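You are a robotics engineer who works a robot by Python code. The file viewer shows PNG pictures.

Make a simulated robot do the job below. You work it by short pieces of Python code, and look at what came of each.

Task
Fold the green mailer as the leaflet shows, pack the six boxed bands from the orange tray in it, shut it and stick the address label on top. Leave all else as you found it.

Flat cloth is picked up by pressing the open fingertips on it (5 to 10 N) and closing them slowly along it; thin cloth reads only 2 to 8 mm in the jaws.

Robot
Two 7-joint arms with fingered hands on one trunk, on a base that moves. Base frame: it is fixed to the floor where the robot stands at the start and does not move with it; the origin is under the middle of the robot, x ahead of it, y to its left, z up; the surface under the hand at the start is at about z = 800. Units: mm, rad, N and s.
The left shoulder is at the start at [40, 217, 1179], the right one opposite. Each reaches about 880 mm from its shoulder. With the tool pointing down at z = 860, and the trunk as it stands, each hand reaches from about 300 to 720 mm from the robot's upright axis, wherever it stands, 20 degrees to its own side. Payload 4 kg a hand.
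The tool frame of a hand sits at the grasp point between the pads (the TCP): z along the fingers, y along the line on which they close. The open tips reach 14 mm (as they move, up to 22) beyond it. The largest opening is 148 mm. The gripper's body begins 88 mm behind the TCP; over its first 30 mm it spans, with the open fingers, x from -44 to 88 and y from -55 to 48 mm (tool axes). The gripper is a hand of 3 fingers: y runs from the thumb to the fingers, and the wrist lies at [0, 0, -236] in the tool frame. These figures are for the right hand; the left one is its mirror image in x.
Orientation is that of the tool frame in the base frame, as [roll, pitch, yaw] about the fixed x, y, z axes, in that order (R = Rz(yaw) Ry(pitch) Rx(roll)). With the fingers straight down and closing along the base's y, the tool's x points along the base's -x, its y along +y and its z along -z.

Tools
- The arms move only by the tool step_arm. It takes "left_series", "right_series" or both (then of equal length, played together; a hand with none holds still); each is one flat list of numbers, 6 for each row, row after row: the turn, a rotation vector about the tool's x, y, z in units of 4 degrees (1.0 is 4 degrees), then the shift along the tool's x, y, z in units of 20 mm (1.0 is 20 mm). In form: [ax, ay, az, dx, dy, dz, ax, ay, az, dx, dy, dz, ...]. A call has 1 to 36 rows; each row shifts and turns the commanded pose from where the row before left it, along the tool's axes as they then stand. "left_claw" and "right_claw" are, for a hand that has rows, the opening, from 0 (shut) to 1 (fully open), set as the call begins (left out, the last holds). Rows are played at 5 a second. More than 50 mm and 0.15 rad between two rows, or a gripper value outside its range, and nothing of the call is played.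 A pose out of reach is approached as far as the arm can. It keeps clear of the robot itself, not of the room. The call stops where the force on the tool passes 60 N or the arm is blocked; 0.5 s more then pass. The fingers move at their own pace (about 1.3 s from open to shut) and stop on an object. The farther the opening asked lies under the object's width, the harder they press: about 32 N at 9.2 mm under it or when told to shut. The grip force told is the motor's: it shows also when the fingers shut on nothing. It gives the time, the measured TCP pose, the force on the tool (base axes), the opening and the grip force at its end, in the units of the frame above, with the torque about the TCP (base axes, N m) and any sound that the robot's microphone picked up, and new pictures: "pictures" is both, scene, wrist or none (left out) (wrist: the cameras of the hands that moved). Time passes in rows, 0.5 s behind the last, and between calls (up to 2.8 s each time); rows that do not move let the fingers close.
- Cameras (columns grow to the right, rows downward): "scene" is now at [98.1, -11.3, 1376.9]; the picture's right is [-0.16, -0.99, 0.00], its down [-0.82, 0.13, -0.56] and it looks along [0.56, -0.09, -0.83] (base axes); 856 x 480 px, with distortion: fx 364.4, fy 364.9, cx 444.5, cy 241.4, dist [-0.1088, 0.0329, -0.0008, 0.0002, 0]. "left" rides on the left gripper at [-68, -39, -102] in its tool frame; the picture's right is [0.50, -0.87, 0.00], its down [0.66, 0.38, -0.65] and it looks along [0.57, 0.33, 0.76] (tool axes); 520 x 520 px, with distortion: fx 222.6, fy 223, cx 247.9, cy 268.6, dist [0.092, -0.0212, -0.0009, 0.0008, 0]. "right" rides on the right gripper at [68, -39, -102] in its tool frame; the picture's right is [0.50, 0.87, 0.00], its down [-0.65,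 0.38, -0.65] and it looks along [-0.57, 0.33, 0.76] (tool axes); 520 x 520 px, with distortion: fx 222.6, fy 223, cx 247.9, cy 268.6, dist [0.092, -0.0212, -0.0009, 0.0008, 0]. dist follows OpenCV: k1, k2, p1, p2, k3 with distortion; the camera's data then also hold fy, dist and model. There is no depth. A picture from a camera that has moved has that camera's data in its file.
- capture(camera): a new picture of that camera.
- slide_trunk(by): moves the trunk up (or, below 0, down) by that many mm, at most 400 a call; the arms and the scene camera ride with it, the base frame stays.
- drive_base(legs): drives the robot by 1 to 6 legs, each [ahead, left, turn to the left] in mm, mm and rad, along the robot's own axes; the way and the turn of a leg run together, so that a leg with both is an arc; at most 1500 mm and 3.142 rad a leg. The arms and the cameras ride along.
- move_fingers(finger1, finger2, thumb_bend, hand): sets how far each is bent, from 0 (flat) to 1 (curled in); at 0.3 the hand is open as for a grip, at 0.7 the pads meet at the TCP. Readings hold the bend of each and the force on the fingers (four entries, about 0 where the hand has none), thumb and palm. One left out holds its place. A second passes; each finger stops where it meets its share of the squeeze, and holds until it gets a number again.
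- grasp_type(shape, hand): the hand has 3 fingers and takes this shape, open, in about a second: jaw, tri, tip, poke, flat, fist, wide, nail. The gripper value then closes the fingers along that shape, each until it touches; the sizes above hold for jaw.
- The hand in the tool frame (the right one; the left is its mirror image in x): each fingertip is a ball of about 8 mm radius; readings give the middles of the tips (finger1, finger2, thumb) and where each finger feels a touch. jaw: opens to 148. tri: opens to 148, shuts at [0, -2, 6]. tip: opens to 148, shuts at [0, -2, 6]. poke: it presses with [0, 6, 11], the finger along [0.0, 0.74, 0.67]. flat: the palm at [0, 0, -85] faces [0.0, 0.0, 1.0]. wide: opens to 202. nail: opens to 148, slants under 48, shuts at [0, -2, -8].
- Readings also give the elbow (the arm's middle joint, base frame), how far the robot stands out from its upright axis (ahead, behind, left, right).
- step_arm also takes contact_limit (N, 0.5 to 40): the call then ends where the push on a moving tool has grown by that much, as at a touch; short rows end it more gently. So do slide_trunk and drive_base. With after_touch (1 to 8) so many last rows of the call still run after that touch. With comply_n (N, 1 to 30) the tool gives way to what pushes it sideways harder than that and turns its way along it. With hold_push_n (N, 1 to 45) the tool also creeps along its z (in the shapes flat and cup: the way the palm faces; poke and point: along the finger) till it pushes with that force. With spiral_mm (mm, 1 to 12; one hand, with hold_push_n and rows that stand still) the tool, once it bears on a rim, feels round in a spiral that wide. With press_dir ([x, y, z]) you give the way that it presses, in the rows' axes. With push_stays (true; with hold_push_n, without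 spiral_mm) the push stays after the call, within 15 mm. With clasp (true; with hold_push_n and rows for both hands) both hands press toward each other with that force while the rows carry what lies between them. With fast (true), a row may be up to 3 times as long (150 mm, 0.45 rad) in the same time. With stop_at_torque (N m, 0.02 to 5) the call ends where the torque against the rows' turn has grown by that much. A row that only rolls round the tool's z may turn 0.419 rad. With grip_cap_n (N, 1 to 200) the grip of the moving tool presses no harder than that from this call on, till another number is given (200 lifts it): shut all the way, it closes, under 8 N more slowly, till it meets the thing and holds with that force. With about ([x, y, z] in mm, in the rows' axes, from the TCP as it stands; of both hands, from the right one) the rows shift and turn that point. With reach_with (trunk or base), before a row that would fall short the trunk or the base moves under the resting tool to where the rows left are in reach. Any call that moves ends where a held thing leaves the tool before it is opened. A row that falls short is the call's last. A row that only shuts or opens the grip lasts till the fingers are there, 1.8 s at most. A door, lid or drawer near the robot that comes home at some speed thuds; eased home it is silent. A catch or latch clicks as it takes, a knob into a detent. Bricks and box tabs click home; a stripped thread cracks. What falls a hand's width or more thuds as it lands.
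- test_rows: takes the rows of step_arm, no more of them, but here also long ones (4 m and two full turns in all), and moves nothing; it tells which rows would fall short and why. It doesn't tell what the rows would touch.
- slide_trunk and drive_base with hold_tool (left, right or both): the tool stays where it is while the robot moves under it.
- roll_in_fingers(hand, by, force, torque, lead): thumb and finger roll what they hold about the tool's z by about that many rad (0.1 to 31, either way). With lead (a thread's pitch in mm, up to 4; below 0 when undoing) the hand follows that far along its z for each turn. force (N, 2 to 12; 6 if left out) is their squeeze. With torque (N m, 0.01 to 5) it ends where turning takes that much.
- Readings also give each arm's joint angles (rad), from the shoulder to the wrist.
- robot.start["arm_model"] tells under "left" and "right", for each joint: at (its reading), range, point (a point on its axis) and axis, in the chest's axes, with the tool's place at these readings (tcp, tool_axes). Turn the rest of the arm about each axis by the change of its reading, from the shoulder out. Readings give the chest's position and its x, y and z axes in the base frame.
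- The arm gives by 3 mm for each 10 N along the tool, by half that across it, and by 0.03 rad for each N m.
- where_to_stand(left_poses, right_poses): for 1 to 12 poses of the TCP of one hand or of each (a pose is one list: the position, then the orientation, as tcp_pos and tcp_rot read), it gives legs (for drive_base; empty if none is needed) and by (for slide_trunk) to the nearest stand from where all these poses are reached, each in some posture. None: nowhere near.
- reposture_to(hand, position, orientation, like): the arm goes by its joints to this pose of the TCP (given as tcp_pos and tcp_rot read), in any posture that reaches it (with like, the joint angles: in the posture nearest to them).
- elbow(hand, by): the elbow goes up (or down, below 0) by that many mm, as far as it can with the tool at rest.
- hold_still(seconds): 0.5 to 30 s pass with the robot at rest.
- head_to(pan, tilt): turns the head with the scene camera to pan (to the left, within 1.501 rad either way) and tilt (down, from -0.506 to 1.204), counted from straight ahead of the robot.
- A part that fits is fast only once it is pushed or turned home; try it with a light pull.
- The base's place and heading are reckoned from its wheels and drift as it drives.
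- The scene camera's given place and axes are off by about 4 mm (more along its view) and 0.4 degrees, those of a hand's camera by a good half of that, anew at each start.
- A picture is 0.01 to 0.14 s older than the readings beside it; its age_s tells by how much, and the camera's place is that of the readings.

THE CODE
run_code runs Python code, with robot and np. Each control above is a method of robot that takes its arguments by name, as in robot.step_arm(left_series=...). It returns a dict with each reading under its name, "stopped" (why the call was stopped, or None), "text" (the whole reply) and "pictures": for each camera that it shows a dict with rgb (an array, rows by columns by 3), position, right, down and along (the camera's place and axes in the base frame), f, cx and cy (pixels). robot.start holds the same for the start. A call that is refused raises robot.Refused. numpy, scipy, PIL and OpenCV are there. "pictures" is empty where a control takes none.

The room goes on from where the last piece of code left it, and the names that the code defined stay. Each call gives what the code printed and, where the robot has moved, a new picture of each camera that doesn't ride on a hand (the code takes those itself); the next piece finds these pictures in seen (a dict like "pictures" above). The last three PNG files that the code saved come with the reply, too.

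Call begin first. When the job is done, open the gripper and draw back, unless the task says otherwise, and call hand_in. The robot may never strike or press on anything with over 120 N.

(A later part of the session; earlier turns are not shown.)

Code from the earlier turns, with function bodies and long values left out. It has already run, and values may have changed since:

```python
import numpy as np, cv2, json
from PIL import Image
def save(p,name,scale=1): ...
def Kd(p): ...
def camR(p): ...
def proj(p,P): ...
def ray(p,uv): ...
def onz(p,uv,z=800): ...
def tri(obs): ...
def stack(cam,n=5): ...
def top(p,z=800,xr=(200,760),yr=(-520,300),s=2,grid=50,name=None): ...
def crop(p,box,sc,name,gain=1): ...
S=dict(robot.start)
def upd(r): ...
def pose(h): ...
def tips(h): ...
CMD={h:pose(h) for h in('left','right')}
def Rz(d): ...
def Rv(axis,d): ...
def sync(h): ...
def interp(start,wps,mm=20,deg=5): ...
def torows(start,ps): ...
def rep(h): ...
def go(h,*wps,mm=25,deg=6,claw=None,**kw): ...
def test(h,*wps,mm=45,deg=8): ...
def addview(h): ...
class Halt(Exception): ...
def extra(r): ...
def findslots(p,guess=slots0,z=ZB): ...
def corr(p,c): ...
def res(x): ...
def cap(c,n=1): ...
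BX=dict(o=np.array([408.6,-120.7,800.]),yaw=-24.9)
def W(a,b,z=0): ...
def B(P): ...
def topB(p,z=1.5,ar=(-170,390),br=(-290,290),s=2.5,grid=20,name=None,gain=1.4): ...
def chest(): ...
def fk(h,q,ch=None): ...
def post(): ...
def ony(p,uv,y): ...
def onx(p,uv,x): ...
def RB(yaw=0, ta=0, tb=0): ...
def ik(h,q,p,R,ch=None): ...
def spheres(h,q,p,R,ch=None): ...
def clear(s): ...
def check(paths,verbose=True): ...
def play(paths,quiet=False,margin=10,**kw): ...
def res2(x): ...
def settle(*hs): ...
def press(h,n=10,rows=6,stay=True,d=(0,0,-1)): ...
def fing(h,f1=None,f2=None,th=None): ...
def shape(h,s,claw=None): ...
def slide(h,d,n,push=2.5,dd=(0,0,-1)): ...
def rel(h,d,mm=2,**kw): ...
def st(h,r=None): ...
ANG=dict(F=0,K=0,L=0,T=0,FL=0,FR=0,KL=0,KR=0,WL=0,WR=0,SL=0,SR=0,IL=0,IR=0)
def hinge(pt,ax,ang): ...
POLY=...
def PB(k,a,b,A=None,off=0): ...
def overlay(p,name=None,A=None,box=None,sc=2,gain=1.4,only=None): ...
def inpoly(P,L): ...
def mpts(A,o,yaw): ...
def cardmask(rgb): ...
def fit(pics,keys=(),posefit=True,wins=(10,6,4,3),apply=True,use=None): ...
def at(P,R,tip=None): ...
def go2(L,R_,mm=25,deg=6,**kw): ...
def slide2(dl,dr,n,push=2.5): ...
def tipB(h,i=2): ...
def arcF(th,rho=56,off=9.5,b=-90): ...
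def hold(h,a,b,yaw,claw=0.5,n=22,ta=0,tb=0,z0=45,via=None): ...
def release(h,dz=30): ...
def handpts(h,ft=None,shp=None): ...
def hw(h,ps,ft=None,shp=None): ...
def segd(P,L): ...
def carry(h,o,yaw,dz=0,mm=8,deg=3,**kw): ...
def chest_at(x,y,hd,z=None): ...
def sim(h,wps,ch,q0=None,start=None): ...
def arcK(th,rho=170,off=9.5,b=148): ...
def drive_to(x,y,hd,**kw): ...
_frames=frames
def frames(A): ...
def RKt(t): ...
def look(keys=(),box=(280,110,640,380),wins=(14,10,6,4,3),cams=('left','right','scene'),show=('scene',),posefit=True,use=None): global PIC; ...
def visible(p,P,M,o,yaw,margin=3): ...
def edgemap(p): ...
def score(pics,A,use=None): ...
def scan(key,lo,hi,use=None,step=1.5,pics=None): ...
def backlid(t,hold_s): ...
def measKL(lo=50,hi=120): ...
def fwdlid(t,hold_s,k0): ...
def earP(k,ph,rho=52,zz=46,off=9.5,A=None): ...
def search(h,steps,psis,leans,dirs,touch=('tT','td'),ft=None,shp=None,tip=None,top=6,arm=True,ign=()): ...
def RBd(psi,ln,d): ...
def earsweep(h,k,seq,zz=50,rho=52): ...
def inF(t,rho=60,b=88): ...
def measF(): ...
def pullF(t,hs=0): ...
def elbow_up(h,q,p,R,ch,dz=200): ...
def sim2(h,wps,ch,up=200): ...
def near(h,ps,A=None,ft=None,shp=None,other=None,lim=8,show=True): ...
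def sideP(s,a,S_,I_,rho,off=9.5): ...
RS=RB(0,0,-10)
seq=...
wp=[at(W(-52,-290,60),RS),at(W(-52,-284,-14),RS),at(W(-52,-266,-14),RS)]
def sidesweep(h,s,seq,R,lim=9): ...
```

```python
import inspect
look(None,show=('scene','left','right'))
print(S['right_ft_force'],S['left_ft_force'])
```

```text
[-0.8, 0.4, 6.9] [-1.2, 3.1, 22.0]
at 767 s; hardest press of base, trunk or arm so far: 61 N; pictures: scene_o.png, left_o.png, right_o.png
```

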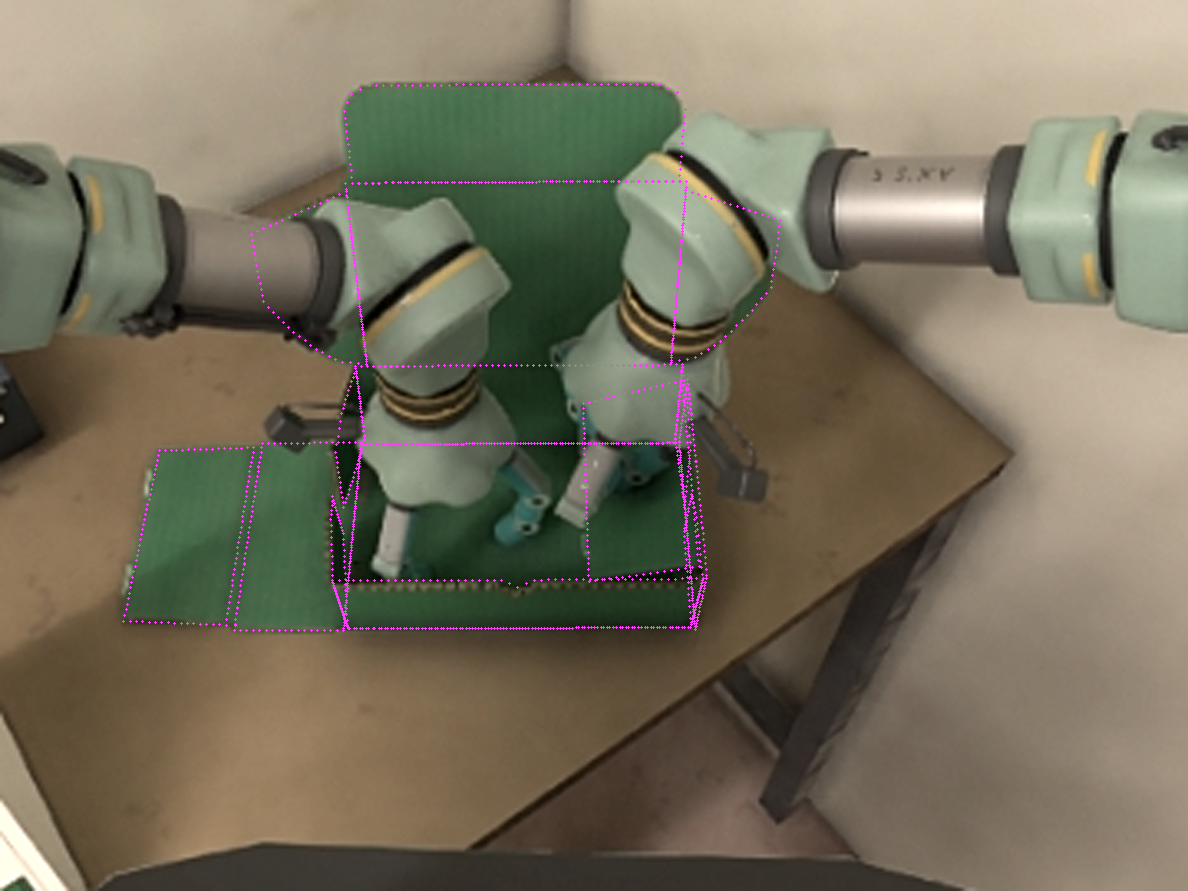

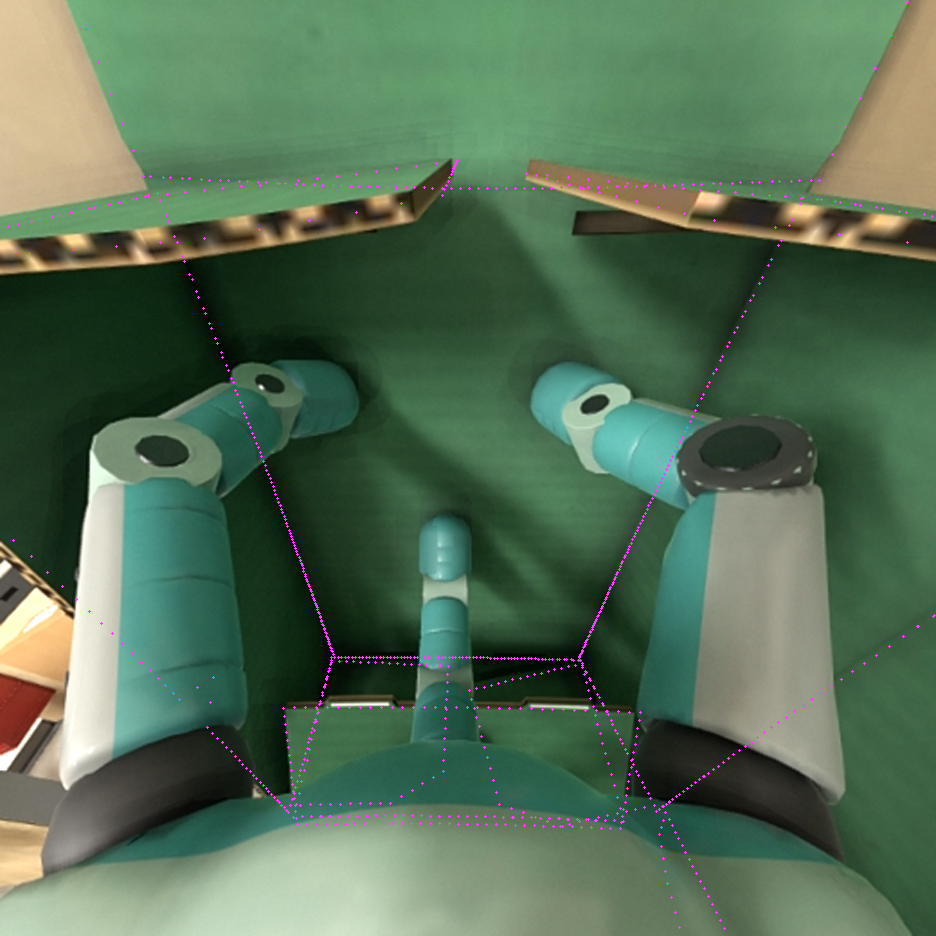

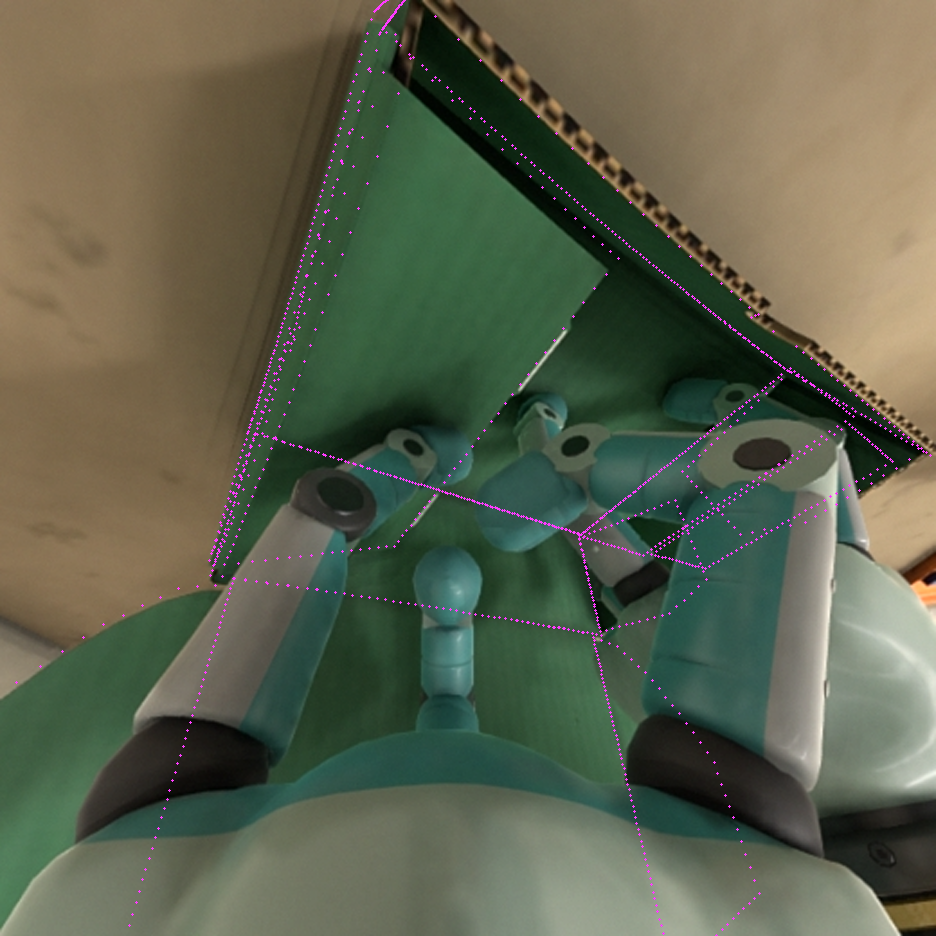

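```python
print({k:np.round(v).tolist() for k,v in POLY.items() if k in('KR','FR','SR','IR')}, POLY.keys())
for k in ('KR','FR','KL'):
    print(k,[PB(k,a,b).round(1).tolist() for a,b in POLY[k]])
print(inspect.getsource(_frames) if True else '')
print(S['right_fingertips'], B(np.array(tips('right'))).round(1))
p=cap('right',3)
im=np.clip(p['rgb']*1.8,0,255).astype(np.uint8)
Image.fromarray(cv2.resize(im[0:350,80:330],None,fx=3.2,fy=3.2,interpolation=cv2.INTER_CUBIC)).save('r.png')
p=cap('left',3)
im=np.clip(p['rgb']*2.2,0,255).astype(np.uint8)
Image.fromarray(cv2.resize(im[330:480,130:390],None,fx=4.5,fy=4.5,interpolation=cv2.INTER_CUBIC)).save('l.png')
```

```text
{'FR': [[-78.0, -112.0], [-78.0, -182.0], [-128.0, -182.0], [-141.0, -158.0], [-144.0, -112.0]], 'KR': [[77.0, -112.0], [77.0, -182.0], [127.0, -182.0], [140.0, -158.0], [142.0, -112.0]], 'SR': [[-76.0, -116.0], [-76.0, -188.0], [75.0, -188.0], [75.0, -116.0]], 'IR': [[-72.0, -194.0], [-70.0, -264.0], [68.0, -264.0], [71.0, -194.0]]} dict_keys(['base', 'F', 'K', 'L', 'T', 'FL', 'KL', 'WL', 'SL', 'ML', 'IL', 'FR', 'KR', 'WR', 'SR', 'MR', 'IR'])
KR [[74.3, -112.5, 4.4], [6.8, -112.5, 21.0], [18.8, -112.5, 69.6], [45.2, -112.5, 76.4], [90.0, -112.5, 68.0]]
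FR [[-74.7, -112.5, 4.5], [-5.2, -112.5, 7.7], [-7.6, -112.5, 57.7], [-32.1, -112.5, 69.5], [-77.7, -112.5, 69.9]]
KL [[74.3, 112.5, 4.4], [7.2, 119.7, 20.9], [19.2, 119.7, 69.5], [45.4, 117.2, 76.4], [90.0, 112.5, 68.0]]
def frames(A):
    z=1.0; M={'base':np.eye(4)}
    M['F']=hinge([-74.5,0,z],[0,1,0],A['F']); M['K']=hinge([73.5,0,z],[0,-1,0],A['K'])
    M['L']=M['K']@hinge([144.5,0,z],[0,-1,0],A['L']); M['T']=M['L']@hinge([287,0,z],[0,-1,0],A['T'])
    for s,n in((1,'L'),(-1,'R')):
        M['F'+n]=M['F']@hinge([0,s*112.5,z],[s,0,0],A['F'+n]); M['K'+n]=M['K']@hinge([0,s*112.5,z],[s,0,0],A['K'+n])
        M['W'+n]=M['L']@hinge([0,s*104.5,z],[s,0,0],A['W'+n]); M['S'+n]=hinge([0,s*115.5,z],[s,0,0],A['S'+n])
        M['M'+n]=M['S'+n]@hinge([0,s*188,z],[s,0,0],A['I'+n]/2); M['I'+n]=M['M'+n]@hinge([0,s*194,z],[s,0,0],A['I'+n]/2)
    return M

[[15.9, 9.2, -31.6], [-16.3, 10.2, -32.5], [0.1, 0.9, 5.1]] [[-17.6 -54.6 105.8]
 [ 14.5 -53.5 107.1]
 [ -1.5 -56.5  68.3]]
at 767 s; hardest press of base, trunk or arm so far: 61 N; pictures: r.png, l.png
```

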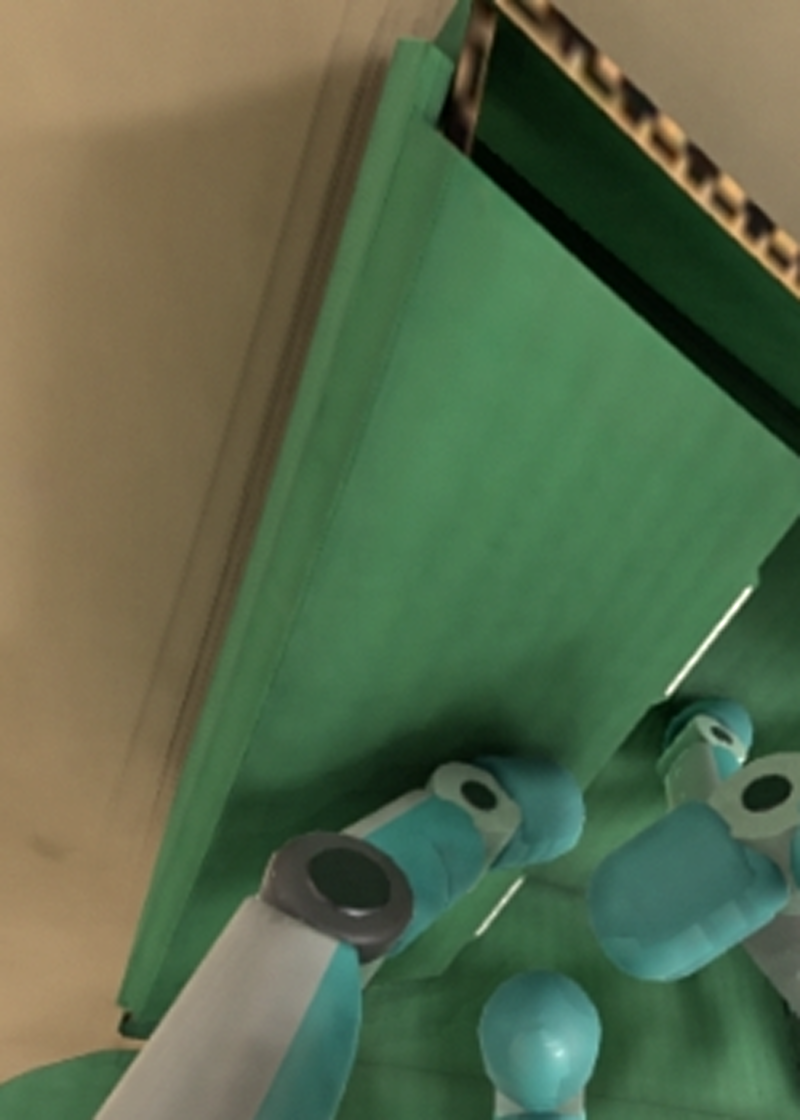

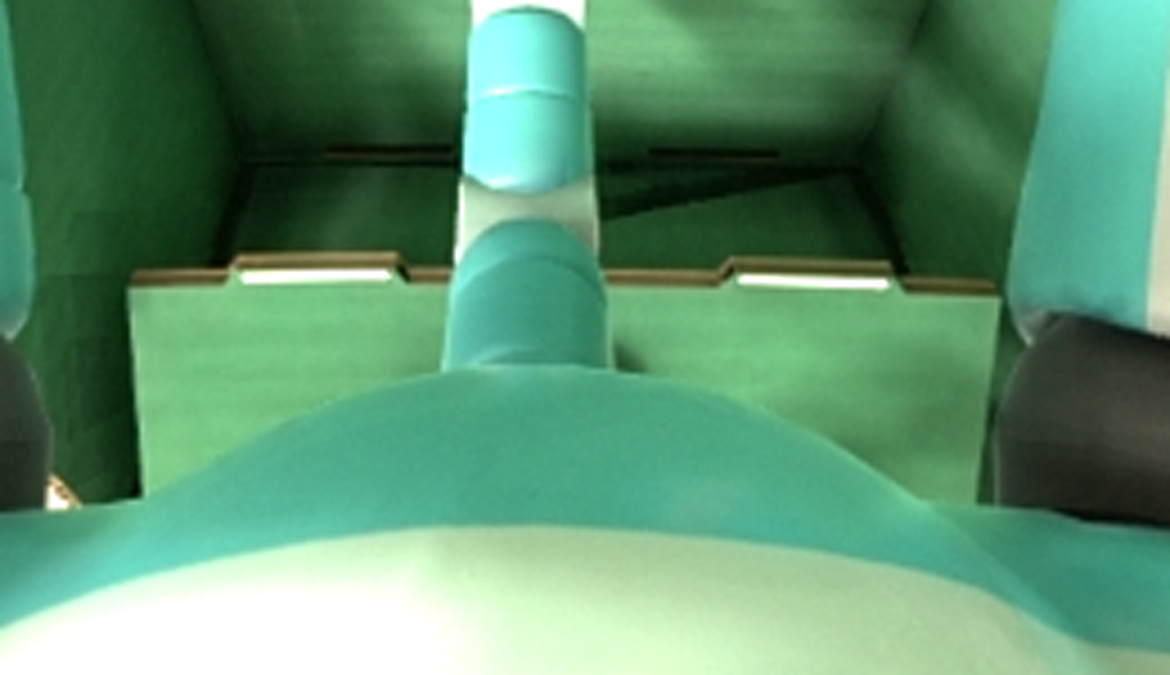

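```python
try:
    sidesweep('right',-1,[(90,116,0,54),(91,121,0,53)],RS,lim=10)
except Halt as e: print(e)
print(S['right_ft_force'],B(np.array(tips('right'))).round(1))
ANG['IR']=116
look(('K','F','SR','IR'),show=('scene','right'),wins=(8,5,3))
```

```text
(90, 116) [0.1, 0.0, 9.4] 
force
[-1.1, 1.7, 11.0] [[-16.5 -55.8 102.7]
 [ 15.7 -54.7 104. ]
 [ -0.8 -55.3  65.3]]
fit [ 380.  -199.5  -35.5] {'K': 76.2, 'F': 87.2, 'SR': 91.1, 'IR': 110.7} n 1334 med 0.51
at 768 s; hardest press of base, trunk or arm so far: 61 N; pictures: scene, scene_o.png, right_o.png
```

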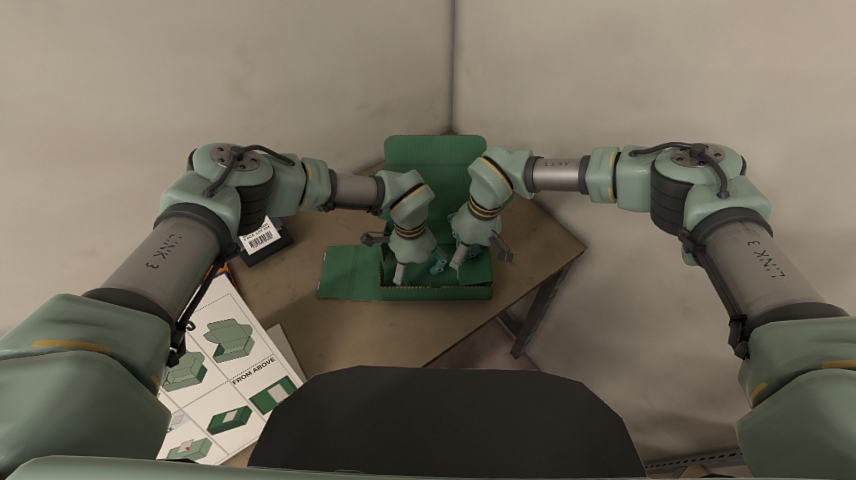

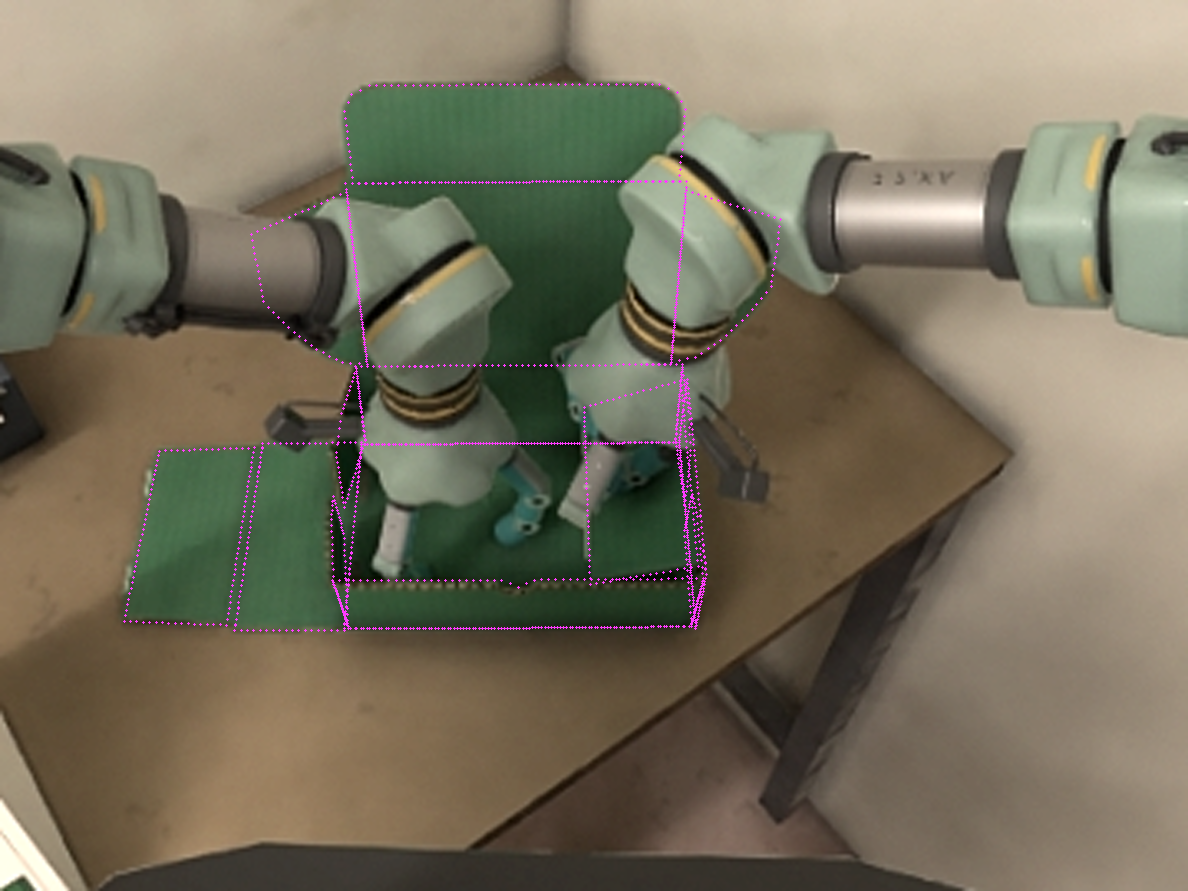

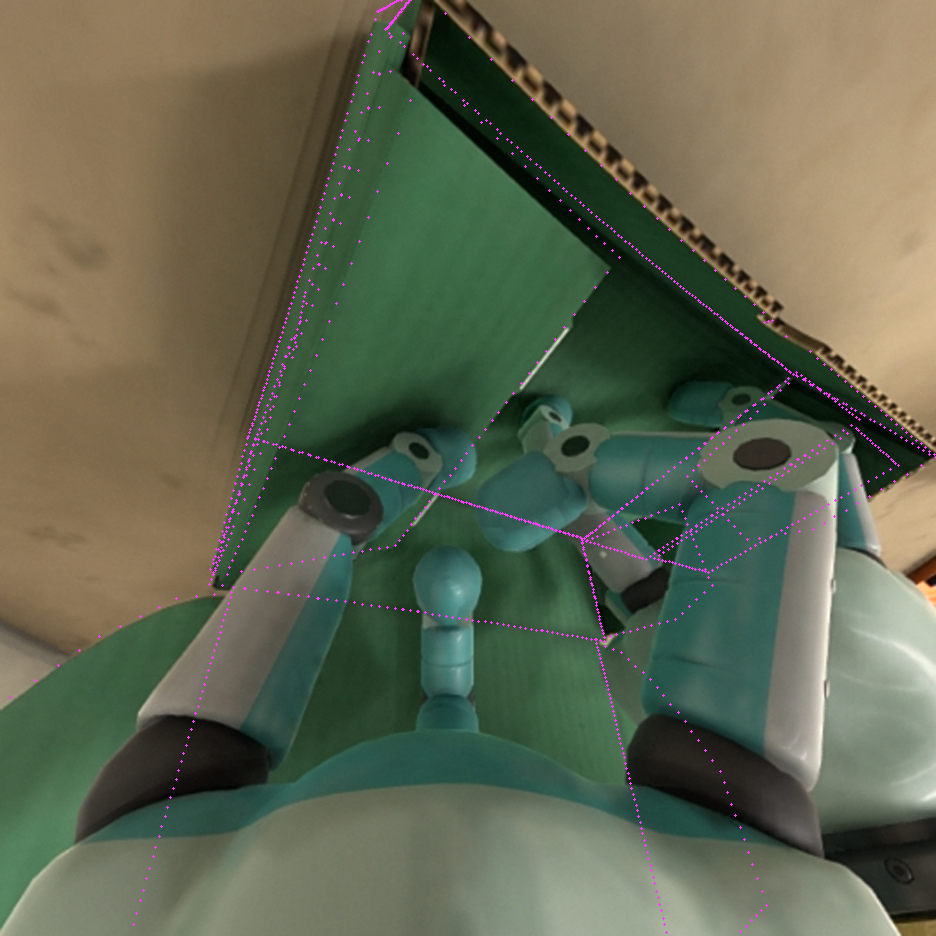

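```python
sidesweep('right',-1,[(90,105,0,54),(90,90,0,52),(85,78,0,50),(72,70,0,48),(58,62,0,48)],RS,lim=12)
print(S['right_ft_force'],B(np.array(tips('right'))).round(1))
ANG.update(SR=62,IR=66)
look(('K','F','SR','IR'),show=('scene','right'),wins=(12,8,5,3))
```

```text
(90, 105) [0.0, 0.0, 2.2] (90, 90) [0.1, 0.0, 0.7] (85, 78) [0.0, 0.0, 0.2] (72, 70) [0.1, 0.0, 0.1] (58, 62) [0.0, 0.0, 0.0] 
[0.0, -0.3, 0.9] [[ -15.9 -137.4  151.7]
 [  16.3 -136.3  152.9]
 [   0.8 -140.   113.3]]
fit [ 380.1 -199.5  -35.5] {'K': 76.4, 'F': 85.8, 'SR': 67.6, 'IR': 38.5} n 1319 med 0.5
at 775 s; hardest press of base, trunk or arm so far: 61 N; pictures: scene, scene_o.png, right_o.png
```

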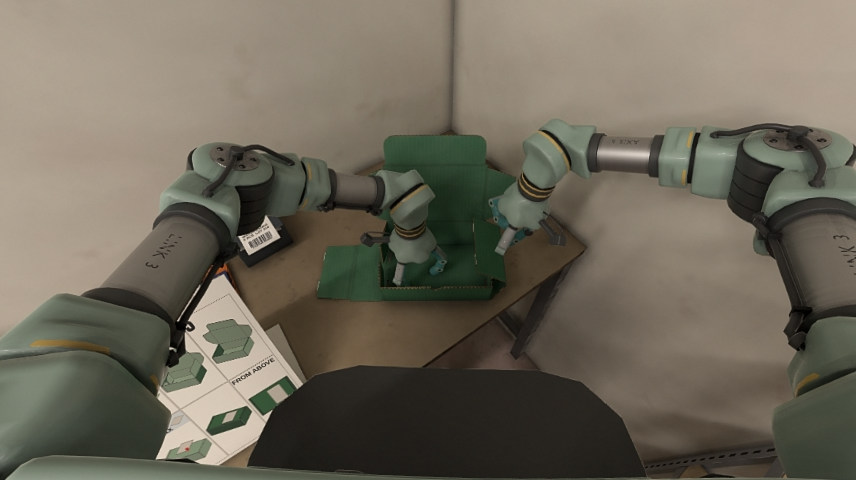

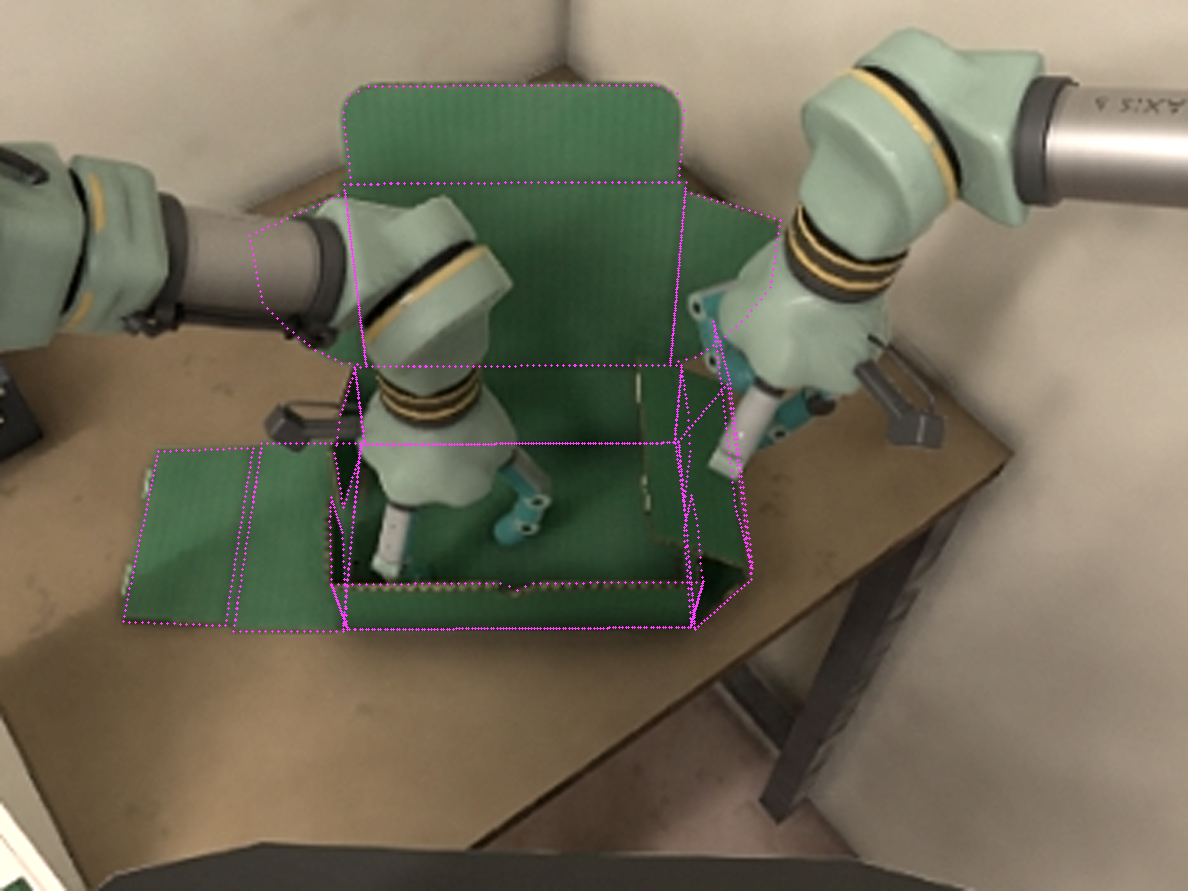

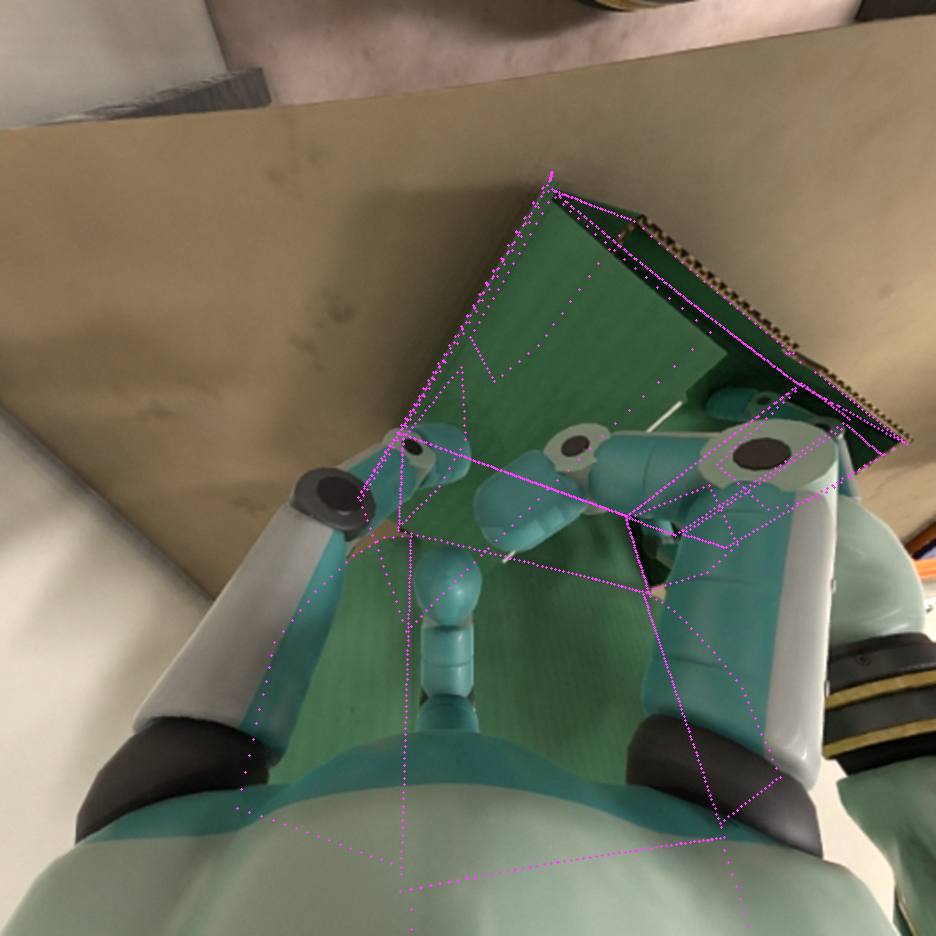

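```python
ANG.update(IR=90)
fit(list(PIC.values()),keys=['SR','IR'],wins=(12,8,5,3))
def pin(s,S_,I_,rho,zt,a=0,off=9.3,psi=None,offt=9.3):
    n='L' if s>0 else 'R'
    Pf=B(sideP(s,a,S_,I_,rho,off)); Pt=PB('S'+n,a,s*(115.5+zt),{'S'+n:S_},-offt)
    v=Pf-Pt; D=np.hypot(v[1],v[2]); th=np.degrees(np.arctan2(v[2],-s*v[1])); r=D/1.5
    R=RB(0 if s<0 else 180,0,s*th)
    return at(W(*Pf),R,(0,r/2,6)),r,th
def ftr(rf,rt,h='right'):
    sx=1 if h=='right' else -1
    return [[.866*rf*sx,.5*rf,6],[-.866*rf*sx,.5*rf,6],[0,-rt,6 if rt<85 else np.interp(rt,[85,111],[6,-13])]]
PATH=[(90,98,45,56),(90,110,45,55),(90,122,45,52),(90,135,45,48),(90,150,44,42),(90,165,42,37),(90,178,42,34)]
for S_,I_,rho,zt in PATH:
    ps,r,th=pin(-1,S_,I_,rho,zt)
    print((S_,I_),'r',round(r,1),'th',round(th,1),end=' ')
    near('right',ps,{'SR':S_,'IR':I_,'K':88},ftr(r,r),'jaw',lim=10)
print(check({'right':interp(CMD['right'],[(pin(-1,*p)[0][0],pin(-1,*p)[0][1]) for p in PATH],25,6)},False)[0])
```

```text
fit [ 380.  -199.5  -35.5] {'SR': 68.1, 'IR': 81.0} n 1341 med 0.49
(90, 98) r 42.7 th 21.4 {'tT-SR': 0, '2T-IR': 0, '1T-IR': 0, 'td-SR': 3, 'tT-KR': 4, '1d-IR': 5, '2d-IR': 5, 'tT-FR': 6, 'td-KR': 8, 'td-MR': 8, 'td-FR': 9, 'tT-MR': 10}
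(90, 110) r 40.9 th 13.5 {'tT-SR': 0, '2T-IR': 0, '1T-IR': 0, 'td-SR': 3, 'tT-KR': 4, '1d-IR': 5, '2d-IR': 5, 'tT-FR': 6, 'td-KR': 7, 'td-MR': 7, 'td-FR': 8, 'tm-SR': 10, 'tm-MR': 10}
(90, 122) r 38.7 th 7.4 {'tT-SR': 0, '2T-IR': 0, '1T-IR': 0, 'td-SR': 2, 'tT-KR': 4, '1d-IR': 4, '2d-IR': 4, 'tT-FR': 6, 'td-KR': 6, 'td-FR': 8, 'tm-SR': 8, 'tm-MR': 8, 'td-MR': 8}
(90, 135) r 35.5 th 1.7 {'tT-SR': 0, '2T-IR': 0, '1T-IR': 0, 'td-SR': 2, 'tT-KR': 4, '1d-IR': 4, '2d-IR': 4, 'tT-FR': 6, 'td-KR': 6, 'td-FR': 7, 'tm-SR': 7, 'tm-MR': 7, 'td-MR': 8}
(90, 150) r 30.1 th -1.8 {'tT-SR': 0, '2T-IR': 0, '1T-IR': 0, 'td-SR': 2, '1d-IR': 3, '2d-IR': 3, 'tT-KR': 4, 'tT-FR': 5, 'td-KR': 6, 'tm-SR': 6, 'td-FR': 7, 'tm-MR': 9, 'body-OTHER': 9}
(90, 165) r 23.4 th -3.1 {'tT-SR': 0, '1T-IR': 0, '2T-IR': 0, 'td-SR': 2, '2d-IR': 3, '1d-IR': 3, 'tT-KR': 4, 'tT-FR': 5, 'td-KR': 6, 'td-FR': 7, 'tm-SR': 7, '2m-IR': 9, '1m-IR': 9, 'body-OTHER': 9}
(90, 178) r 17.5 th -6.7 {'body-OTHER': -1, 'tT-SR': 0, '1T-IR': 0, '2T-IR': 0, 'td-SR': 2, '2d-IR': 2, '1d-IR': 2, '1T-FR': 4, '2T-KR': 4, 'tT-KR': 4, 'tT-FR': 5, '1d-FR': 6, 'td-KR': 6, '2d-KR': 6, 'tm-SR': 6, 'td-FR': 7, '1T-SR': 7, '2T-SR': 7, 'tT-IR': 7, '2m-IR': 7, '1m-IR': 7, '2d-SR': 9, '1d-SR': 9, 'td-IR': 9}
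{'rrwall': (75, 0), 'rbwall': (373, 10), 'rleaf': (350, 10), 'rdisp': (393, 8), 'rtable': (98, 10), 'rrack': (102, 0), 'rik': (49, 9), 'arms': (-7, 10)}
at 775 s; hardest press of base, trunk or arm so far: 61 N; pictures: none, as the robot has not moved
```

```python
rel('right',(0,0,32),mm=10)
shape('right','jaw'); fing('right',.5,.5,.2)
ft=np.array(S['right_fingertips']); tipf=(ft[0]+ft[1])/2; print(tipf)
R1=RB(0,0,-21)
seq=[(68,81,45,22),(68,81,45,9.3),(76,85,45,9.3),(84,90,45,9.3),(89,96,45,9.3)]
for S_,I_,rho,off in seq:
    print((S_,I_),end=' '); near('right',at(sideP(-1,0,S_,I_,rho,off),R1,tipf),{'SR':S_,'IR':I_},lim=10)
print(check({'right':interp(CMD['right'],[at(sideP(-1,0,S_,I_,rho,off),R1,tipf) for S_,I_,rho,off in seq],25,6)},False)[0])
```

```text
r tips [[-16.6, -136.9, 184.6], [15.6, -135.8, 185.8], [0.1, -139.7, 146.2]] F [-0.6  0.3 -0.5] None [0.0, 0.0, 0.0]
right [[68.2, 39.4, 7.0], [-69.0, 39.8, 6.4], [-0.2, -81.0, 6.9]]
right [[49.1, 28.9, 9.9], [-48.8, 29.4, 8.2], [0.2, -93.1, -0.1]]
[ 0.15 29.15  9.05]
(68, 81) {}
(68, 81) {'1T-IR': -1, '2T-IR': 1, '1d-IR': 4, '2d-IR': 6}
(76, 85) {'1T-IR': -1, '2T-IR': 1, '1d-IR': 4, '2d-IR': 6}
(84, 90) {'1T-IR': -1, '2T-IR': 1, '1d-IR': 4, '2d-IR': 6}
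(89, 96) {'1T-IR': -1, '2T-IR': 0, '1d-IR': 4, '2d-IR': 5}
{'rrwall': (58, 1), 'rbwall': (423, 5), 'rleaf': (411, 5), 'rdisp': (444, 5), 'rtable': (133, 5), 'rrack': (102, 0), 'rik': (48, 4), 'arms': (80, 5)}
at 779 s; hardest press of base, trunk or arm so far: 61 N; pictures: scene
```

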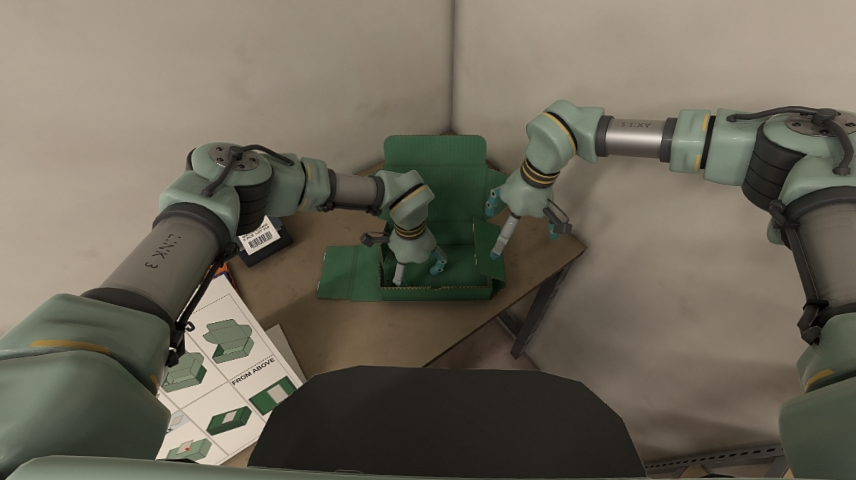

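```python
fing('right',.5,.5,.2)
ft=np.array(S['right_fingertips']); tipf=(ft[0]+ft[1])/2; print(tipf,S.get('right_finger bends'), [k for k in S if k.startswith('right')])
for S_,I_,rho,off in seq:
    r=go('right',at(sideP(-1,0,S_,I_,rho,off),R1,tipf),mm=8,quiet=True); print((S_,I_),r['right_finger forces'],S['right_ft_force'])
    if np.linalg.norm(S['right_ft_force'])>8: break
ANG.update(SR=89,IR=96)
look(('K','F','SR','IR'),show=('scene','right'),wins=(12,8,5,3))
```

```text
right [[38.4, 23.1, 5.1], [-39.0, 23.5, 6.3], [-0.6, -97.3, -1.1]]
[-0.3 23.3  5.7] None ['right_tcp_pos', 'right_tcp_rot', 'right_ft_force', 'right_wrist_torque', 'right_grip_width', 'right_finger_force', 'right_shape', 'right_bend', 'right_finger forces', 'right_fingertips', 'right_joint angles', 'right_elbow', 'right_mean force', "right joints allow a turn about the tool's z of", 'right_touch', 'right_still pressing with']
(68, 81) [0.0, 0.0, 0.1, 0.0, 0.0, 0.0] [-0.2, 0.7, -0.1]
(68, 81) [0.0, 0.0, 0.0, 0.0, 0.0, 0.0] [0.1, -0.9, 0.1]
(76, 85) [0.7, 0.1, 0.0, 0.1, 0.0, 0.0] [0.9, -0.5, 1.0]
(84, 90) [0.9, 0.0, 0.1, 0.1, 0.0, 0.1] [0.1, -1.0, 0.7]
(89, 96) [0.0, 1.0, 0.0, 0.0, 0.0, 0.0] [0.1, -1.1, 1.5]
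fit [ 381.1 -200.1  -35.4] {'K': 76.7, 'F': 85.6, 'SR': 89.8, 'IR': 99.3} n 1427 med 0.49
at 786 s; hardest press of base, trunk or arm so far: 61 N; pictures: scene, scene_o.png, right_o.png
```

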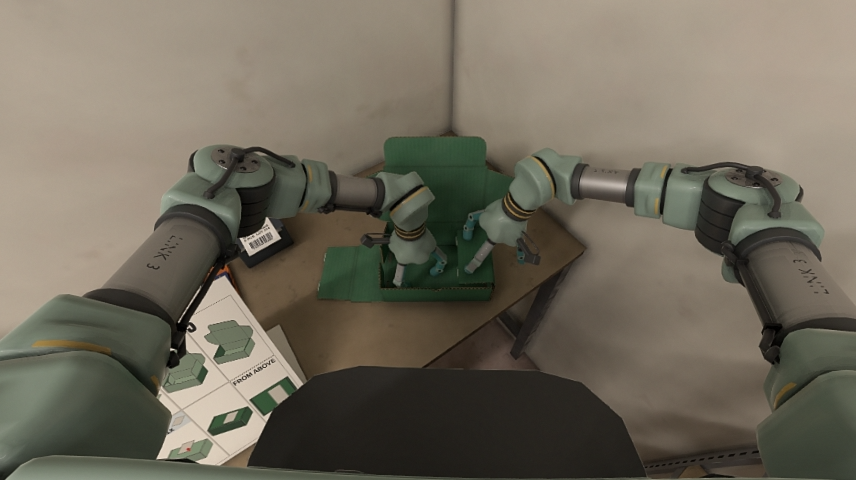

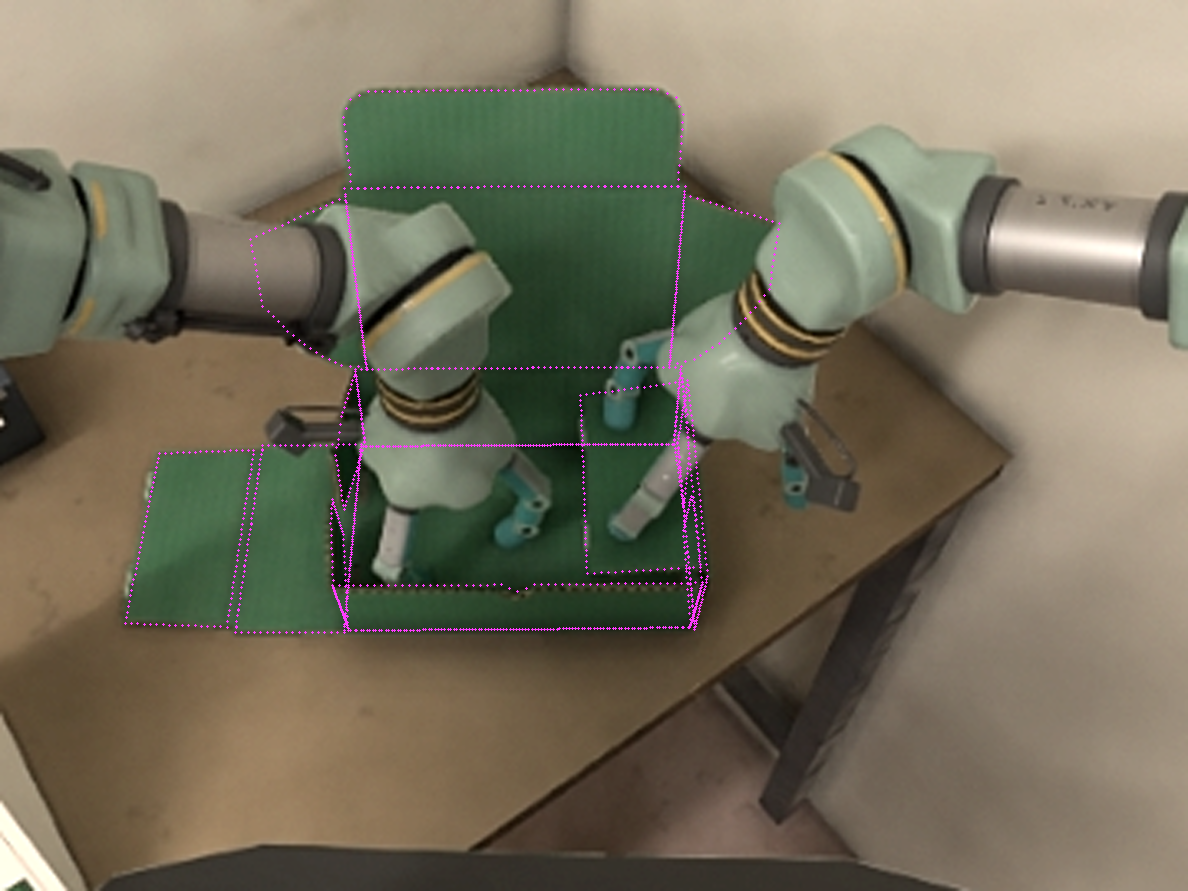

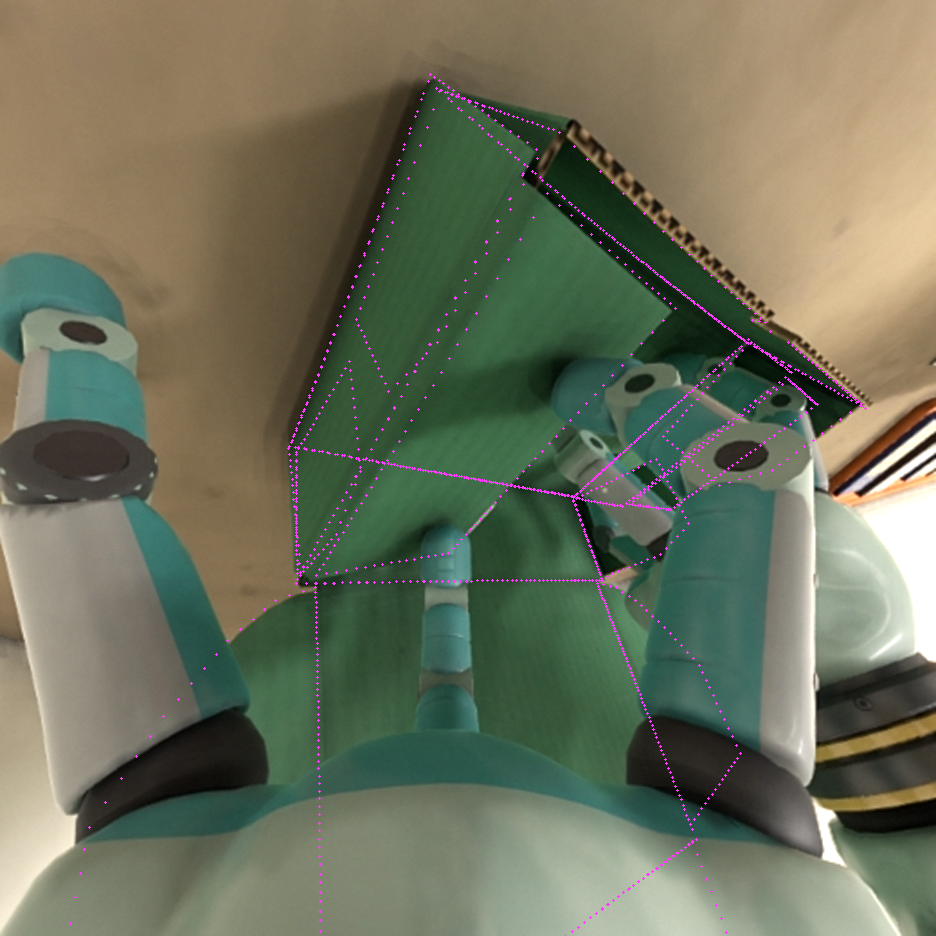

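```python
fing('right',th=.47); fing('right',th=.5); print(B(np.array(tips('right'))).round(1),S['right_finger forces'],S['right_ft_force'])
def earpt(K_,KL_=None): return PB('KL',73.5+41,112.5+56,{'K':K_,'KL':KL_ or ANG['KL']})
for psi,ta,tb in((180,0,0),(180,-6,0),(170,-6,0)):
    R=RB(psi,ta,tb); print(psi,ta,tb)
    near('left',at(W(*earpt(76.5)),R,(0,-2,6)),{},ftr(33,33,'left'),'jaw',lim=12)
    near('left',at(W(*earpt(89)),R,(0,-2,6)),{'K':89},ftr(9,9,'left'),'jaw',lim=12)
    p0=pose('left')[0]+[0,0,95]
    print(check({'left':interp(CMD['left'],[(p0,None),(W(*earpt(76.5))+[0,0,55],R),at(W(*earpt(76.5)),R,(0,-2,6)),at(W(*earpt(89)),R,(0,-2,6))],25,6)},False)[0])
```

```text
right [[39.6, 23.0, 6.2], [-39.1, 22.8, 6.0], [0.1, -62.4, 8.5]]
right [[38.0, 21.9, 4.8], [-39.1, 22.8, 6.0], [0.4, -46.1, 5.5]]
[[ -39.7  -69.1   82.9]
 [  37.4  -67.9   82.4]
 [  -2.  -132.5   58.4]] [0.7, 0.0, 0.0, 0.0, 0.0, 0.0] [0.2, 0.3, 0.7]
180 0 0
{'2T-KL': 6, '2p-L': 7, '2d-KL': 7, '2m-KL': 9, '2m-L': 10}
{'2T-KL': -4, '2d-KL': -3, 'body-T': -2, 'tT-KL': -2, '1T-KL': -2, 'td-KL': 0, '1d-KL': 0, '2m-KL': 0, '1m-KL': 5, 'tm-KL': 7, '1m-FL': 8, '2p-L': 9, '1d-FL': 9, 'body-L': 11, '2p-WL': 11, 'body-WL': 11, '1T-FL': 12}
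{'lrwall': (314, 3), 'lbwall': (234, 14), 'lleaf': (92, 17), 'ldisp': (192, 17), 'ltable': (102, 0), 'lrack': (651, 0), 'lik': (47, 0), 'arms': (75, 1)}
180 -6 0
{'2T-KL': 6, '2d-KL': 7, '2m-KL': 10}
{'2T-KL': -4, 'tT-KL': -2, '1T-KL': -2, '2d-KL': -2, 'td-KL': 0, '1d-KL': 0, '2m-KL': 0, '1m-KL': 5, '1m-FL': 7, 'tm-KL': 7, '1d-FL': 8, '1T-FL': 12}
{'lrwall': (314, 3), 'lbwall': (249, 14), 'lleaf': (91, 17), 'ldisp': (193, 17), 'ltable': (102, 0), 'lrack': (651, 0), 'lik': (47, 0), 'arms': (75, 1)}
170 -6 0
{'1d-FL': 8, '1T-FL': 8, '1m-FL': 9, '2T-KL': 11}
{'1T-KL': -3, 'tT-KL': -2, '2T-KL': -2, '1d-KL': -2, '2d-KL': -1, 'td-KL': 0, '1m-FL': 3, '2m-KL': 3, '1m-KL': 3, '1d-FL': 5, 'tm-KL': 7, '1T-FL': 10}
{'lrwall': (314, 3), 'lbwall': (249, 12), 'lleaf': (95, 15), 'ldisp': (189, 14), 'ltable': (102, 0), 'lrack': (651, 0), 'lik': (47, 0), 'arms': (75, 1)}
at 788 s; hardest press of base, trunk or arm so far: 61 N; pictures: scene
```

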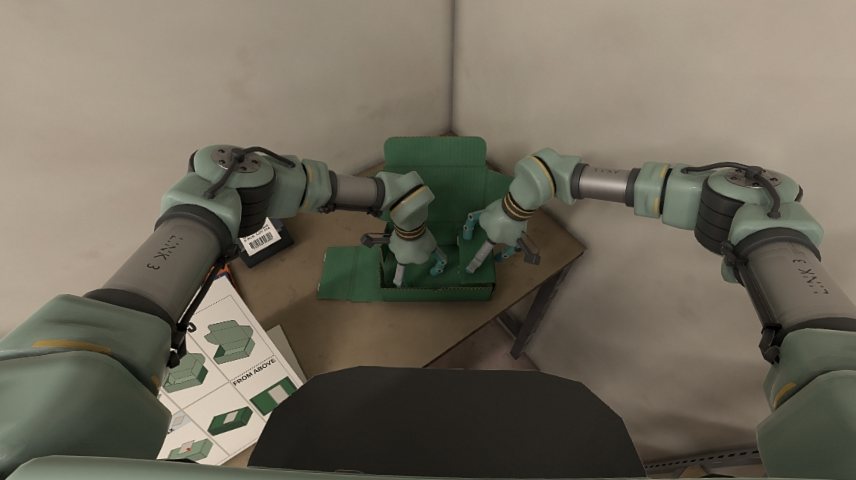

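```python
fing('right',th=.535); print(B(np.array(tips('right'))).round(1),S['right_finger forces'],S['right_ft_force'])
release('left',25); rel('left',(0,0,72),mm=15)
RE=RB(175,-7,0); P=W(*earpt(76.5))
go('left',at(P+[0,0,48],RE,(0,-2,6)),claw=.36,deg=8); settle('left')
look(('K','F','KL','FL'),show=('scene','left'),wins=(8,5,3))
P=W(*earpt(ANG['K'])); near('left',at(P,RE,(0,-2,6)),lim=12)
```

```text
right [[38.6, 21.6, 5.2], [-39.2, 21.7, 6.8], [-0.5, -38.0, 5.4]]
[[ -40.   -69.3   82.2]
 [  37.8  -68.7   81.1]
 [  -0.9 -125.    61.1]] [0.8, 0.0, 0.0, 0.0, 0.4, 0.0] [-0.2, -0.2, -0.3]
  >> stopped in row 2 (right hand): the held thing left the tool; the commanded pose is now the measured one
l t=790.6 p=[ 403.8 -157.7  818. ] err=[0. 0. 0.] 0.0deg F=[-0.3, 1.7, 4.2] ff=[2.2, 2.3, 0.1, 0.0, 0.0, 0.1] w=60.7 elb=[413.2, 74.9, 1208.9]
Traceback (most recent call last):
  File "code23", line 3, in rel
    r=go(h,CMD[h][0]+Rz(BX['yaw'])@np.array(d,float),mm=mm,quiet=True,**kw); st(h,r); return r
  File "code6", line 47, in go
    return play({h:interp(CMD[h],wps,mm,deg)},**kw)
  File "code17", line 56, in play
    return _play(paths,quiet=quiet,**kw)
  File "code9", line 16, in play
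    raise Halt(r['stopped'])
Halt: stopped in row 2 (right hand): the held thing left the tool; the commanded pose is now the measured one
at 791 s; hardest press of base, trunk or arm so far: 61 N; pictures: scene
```

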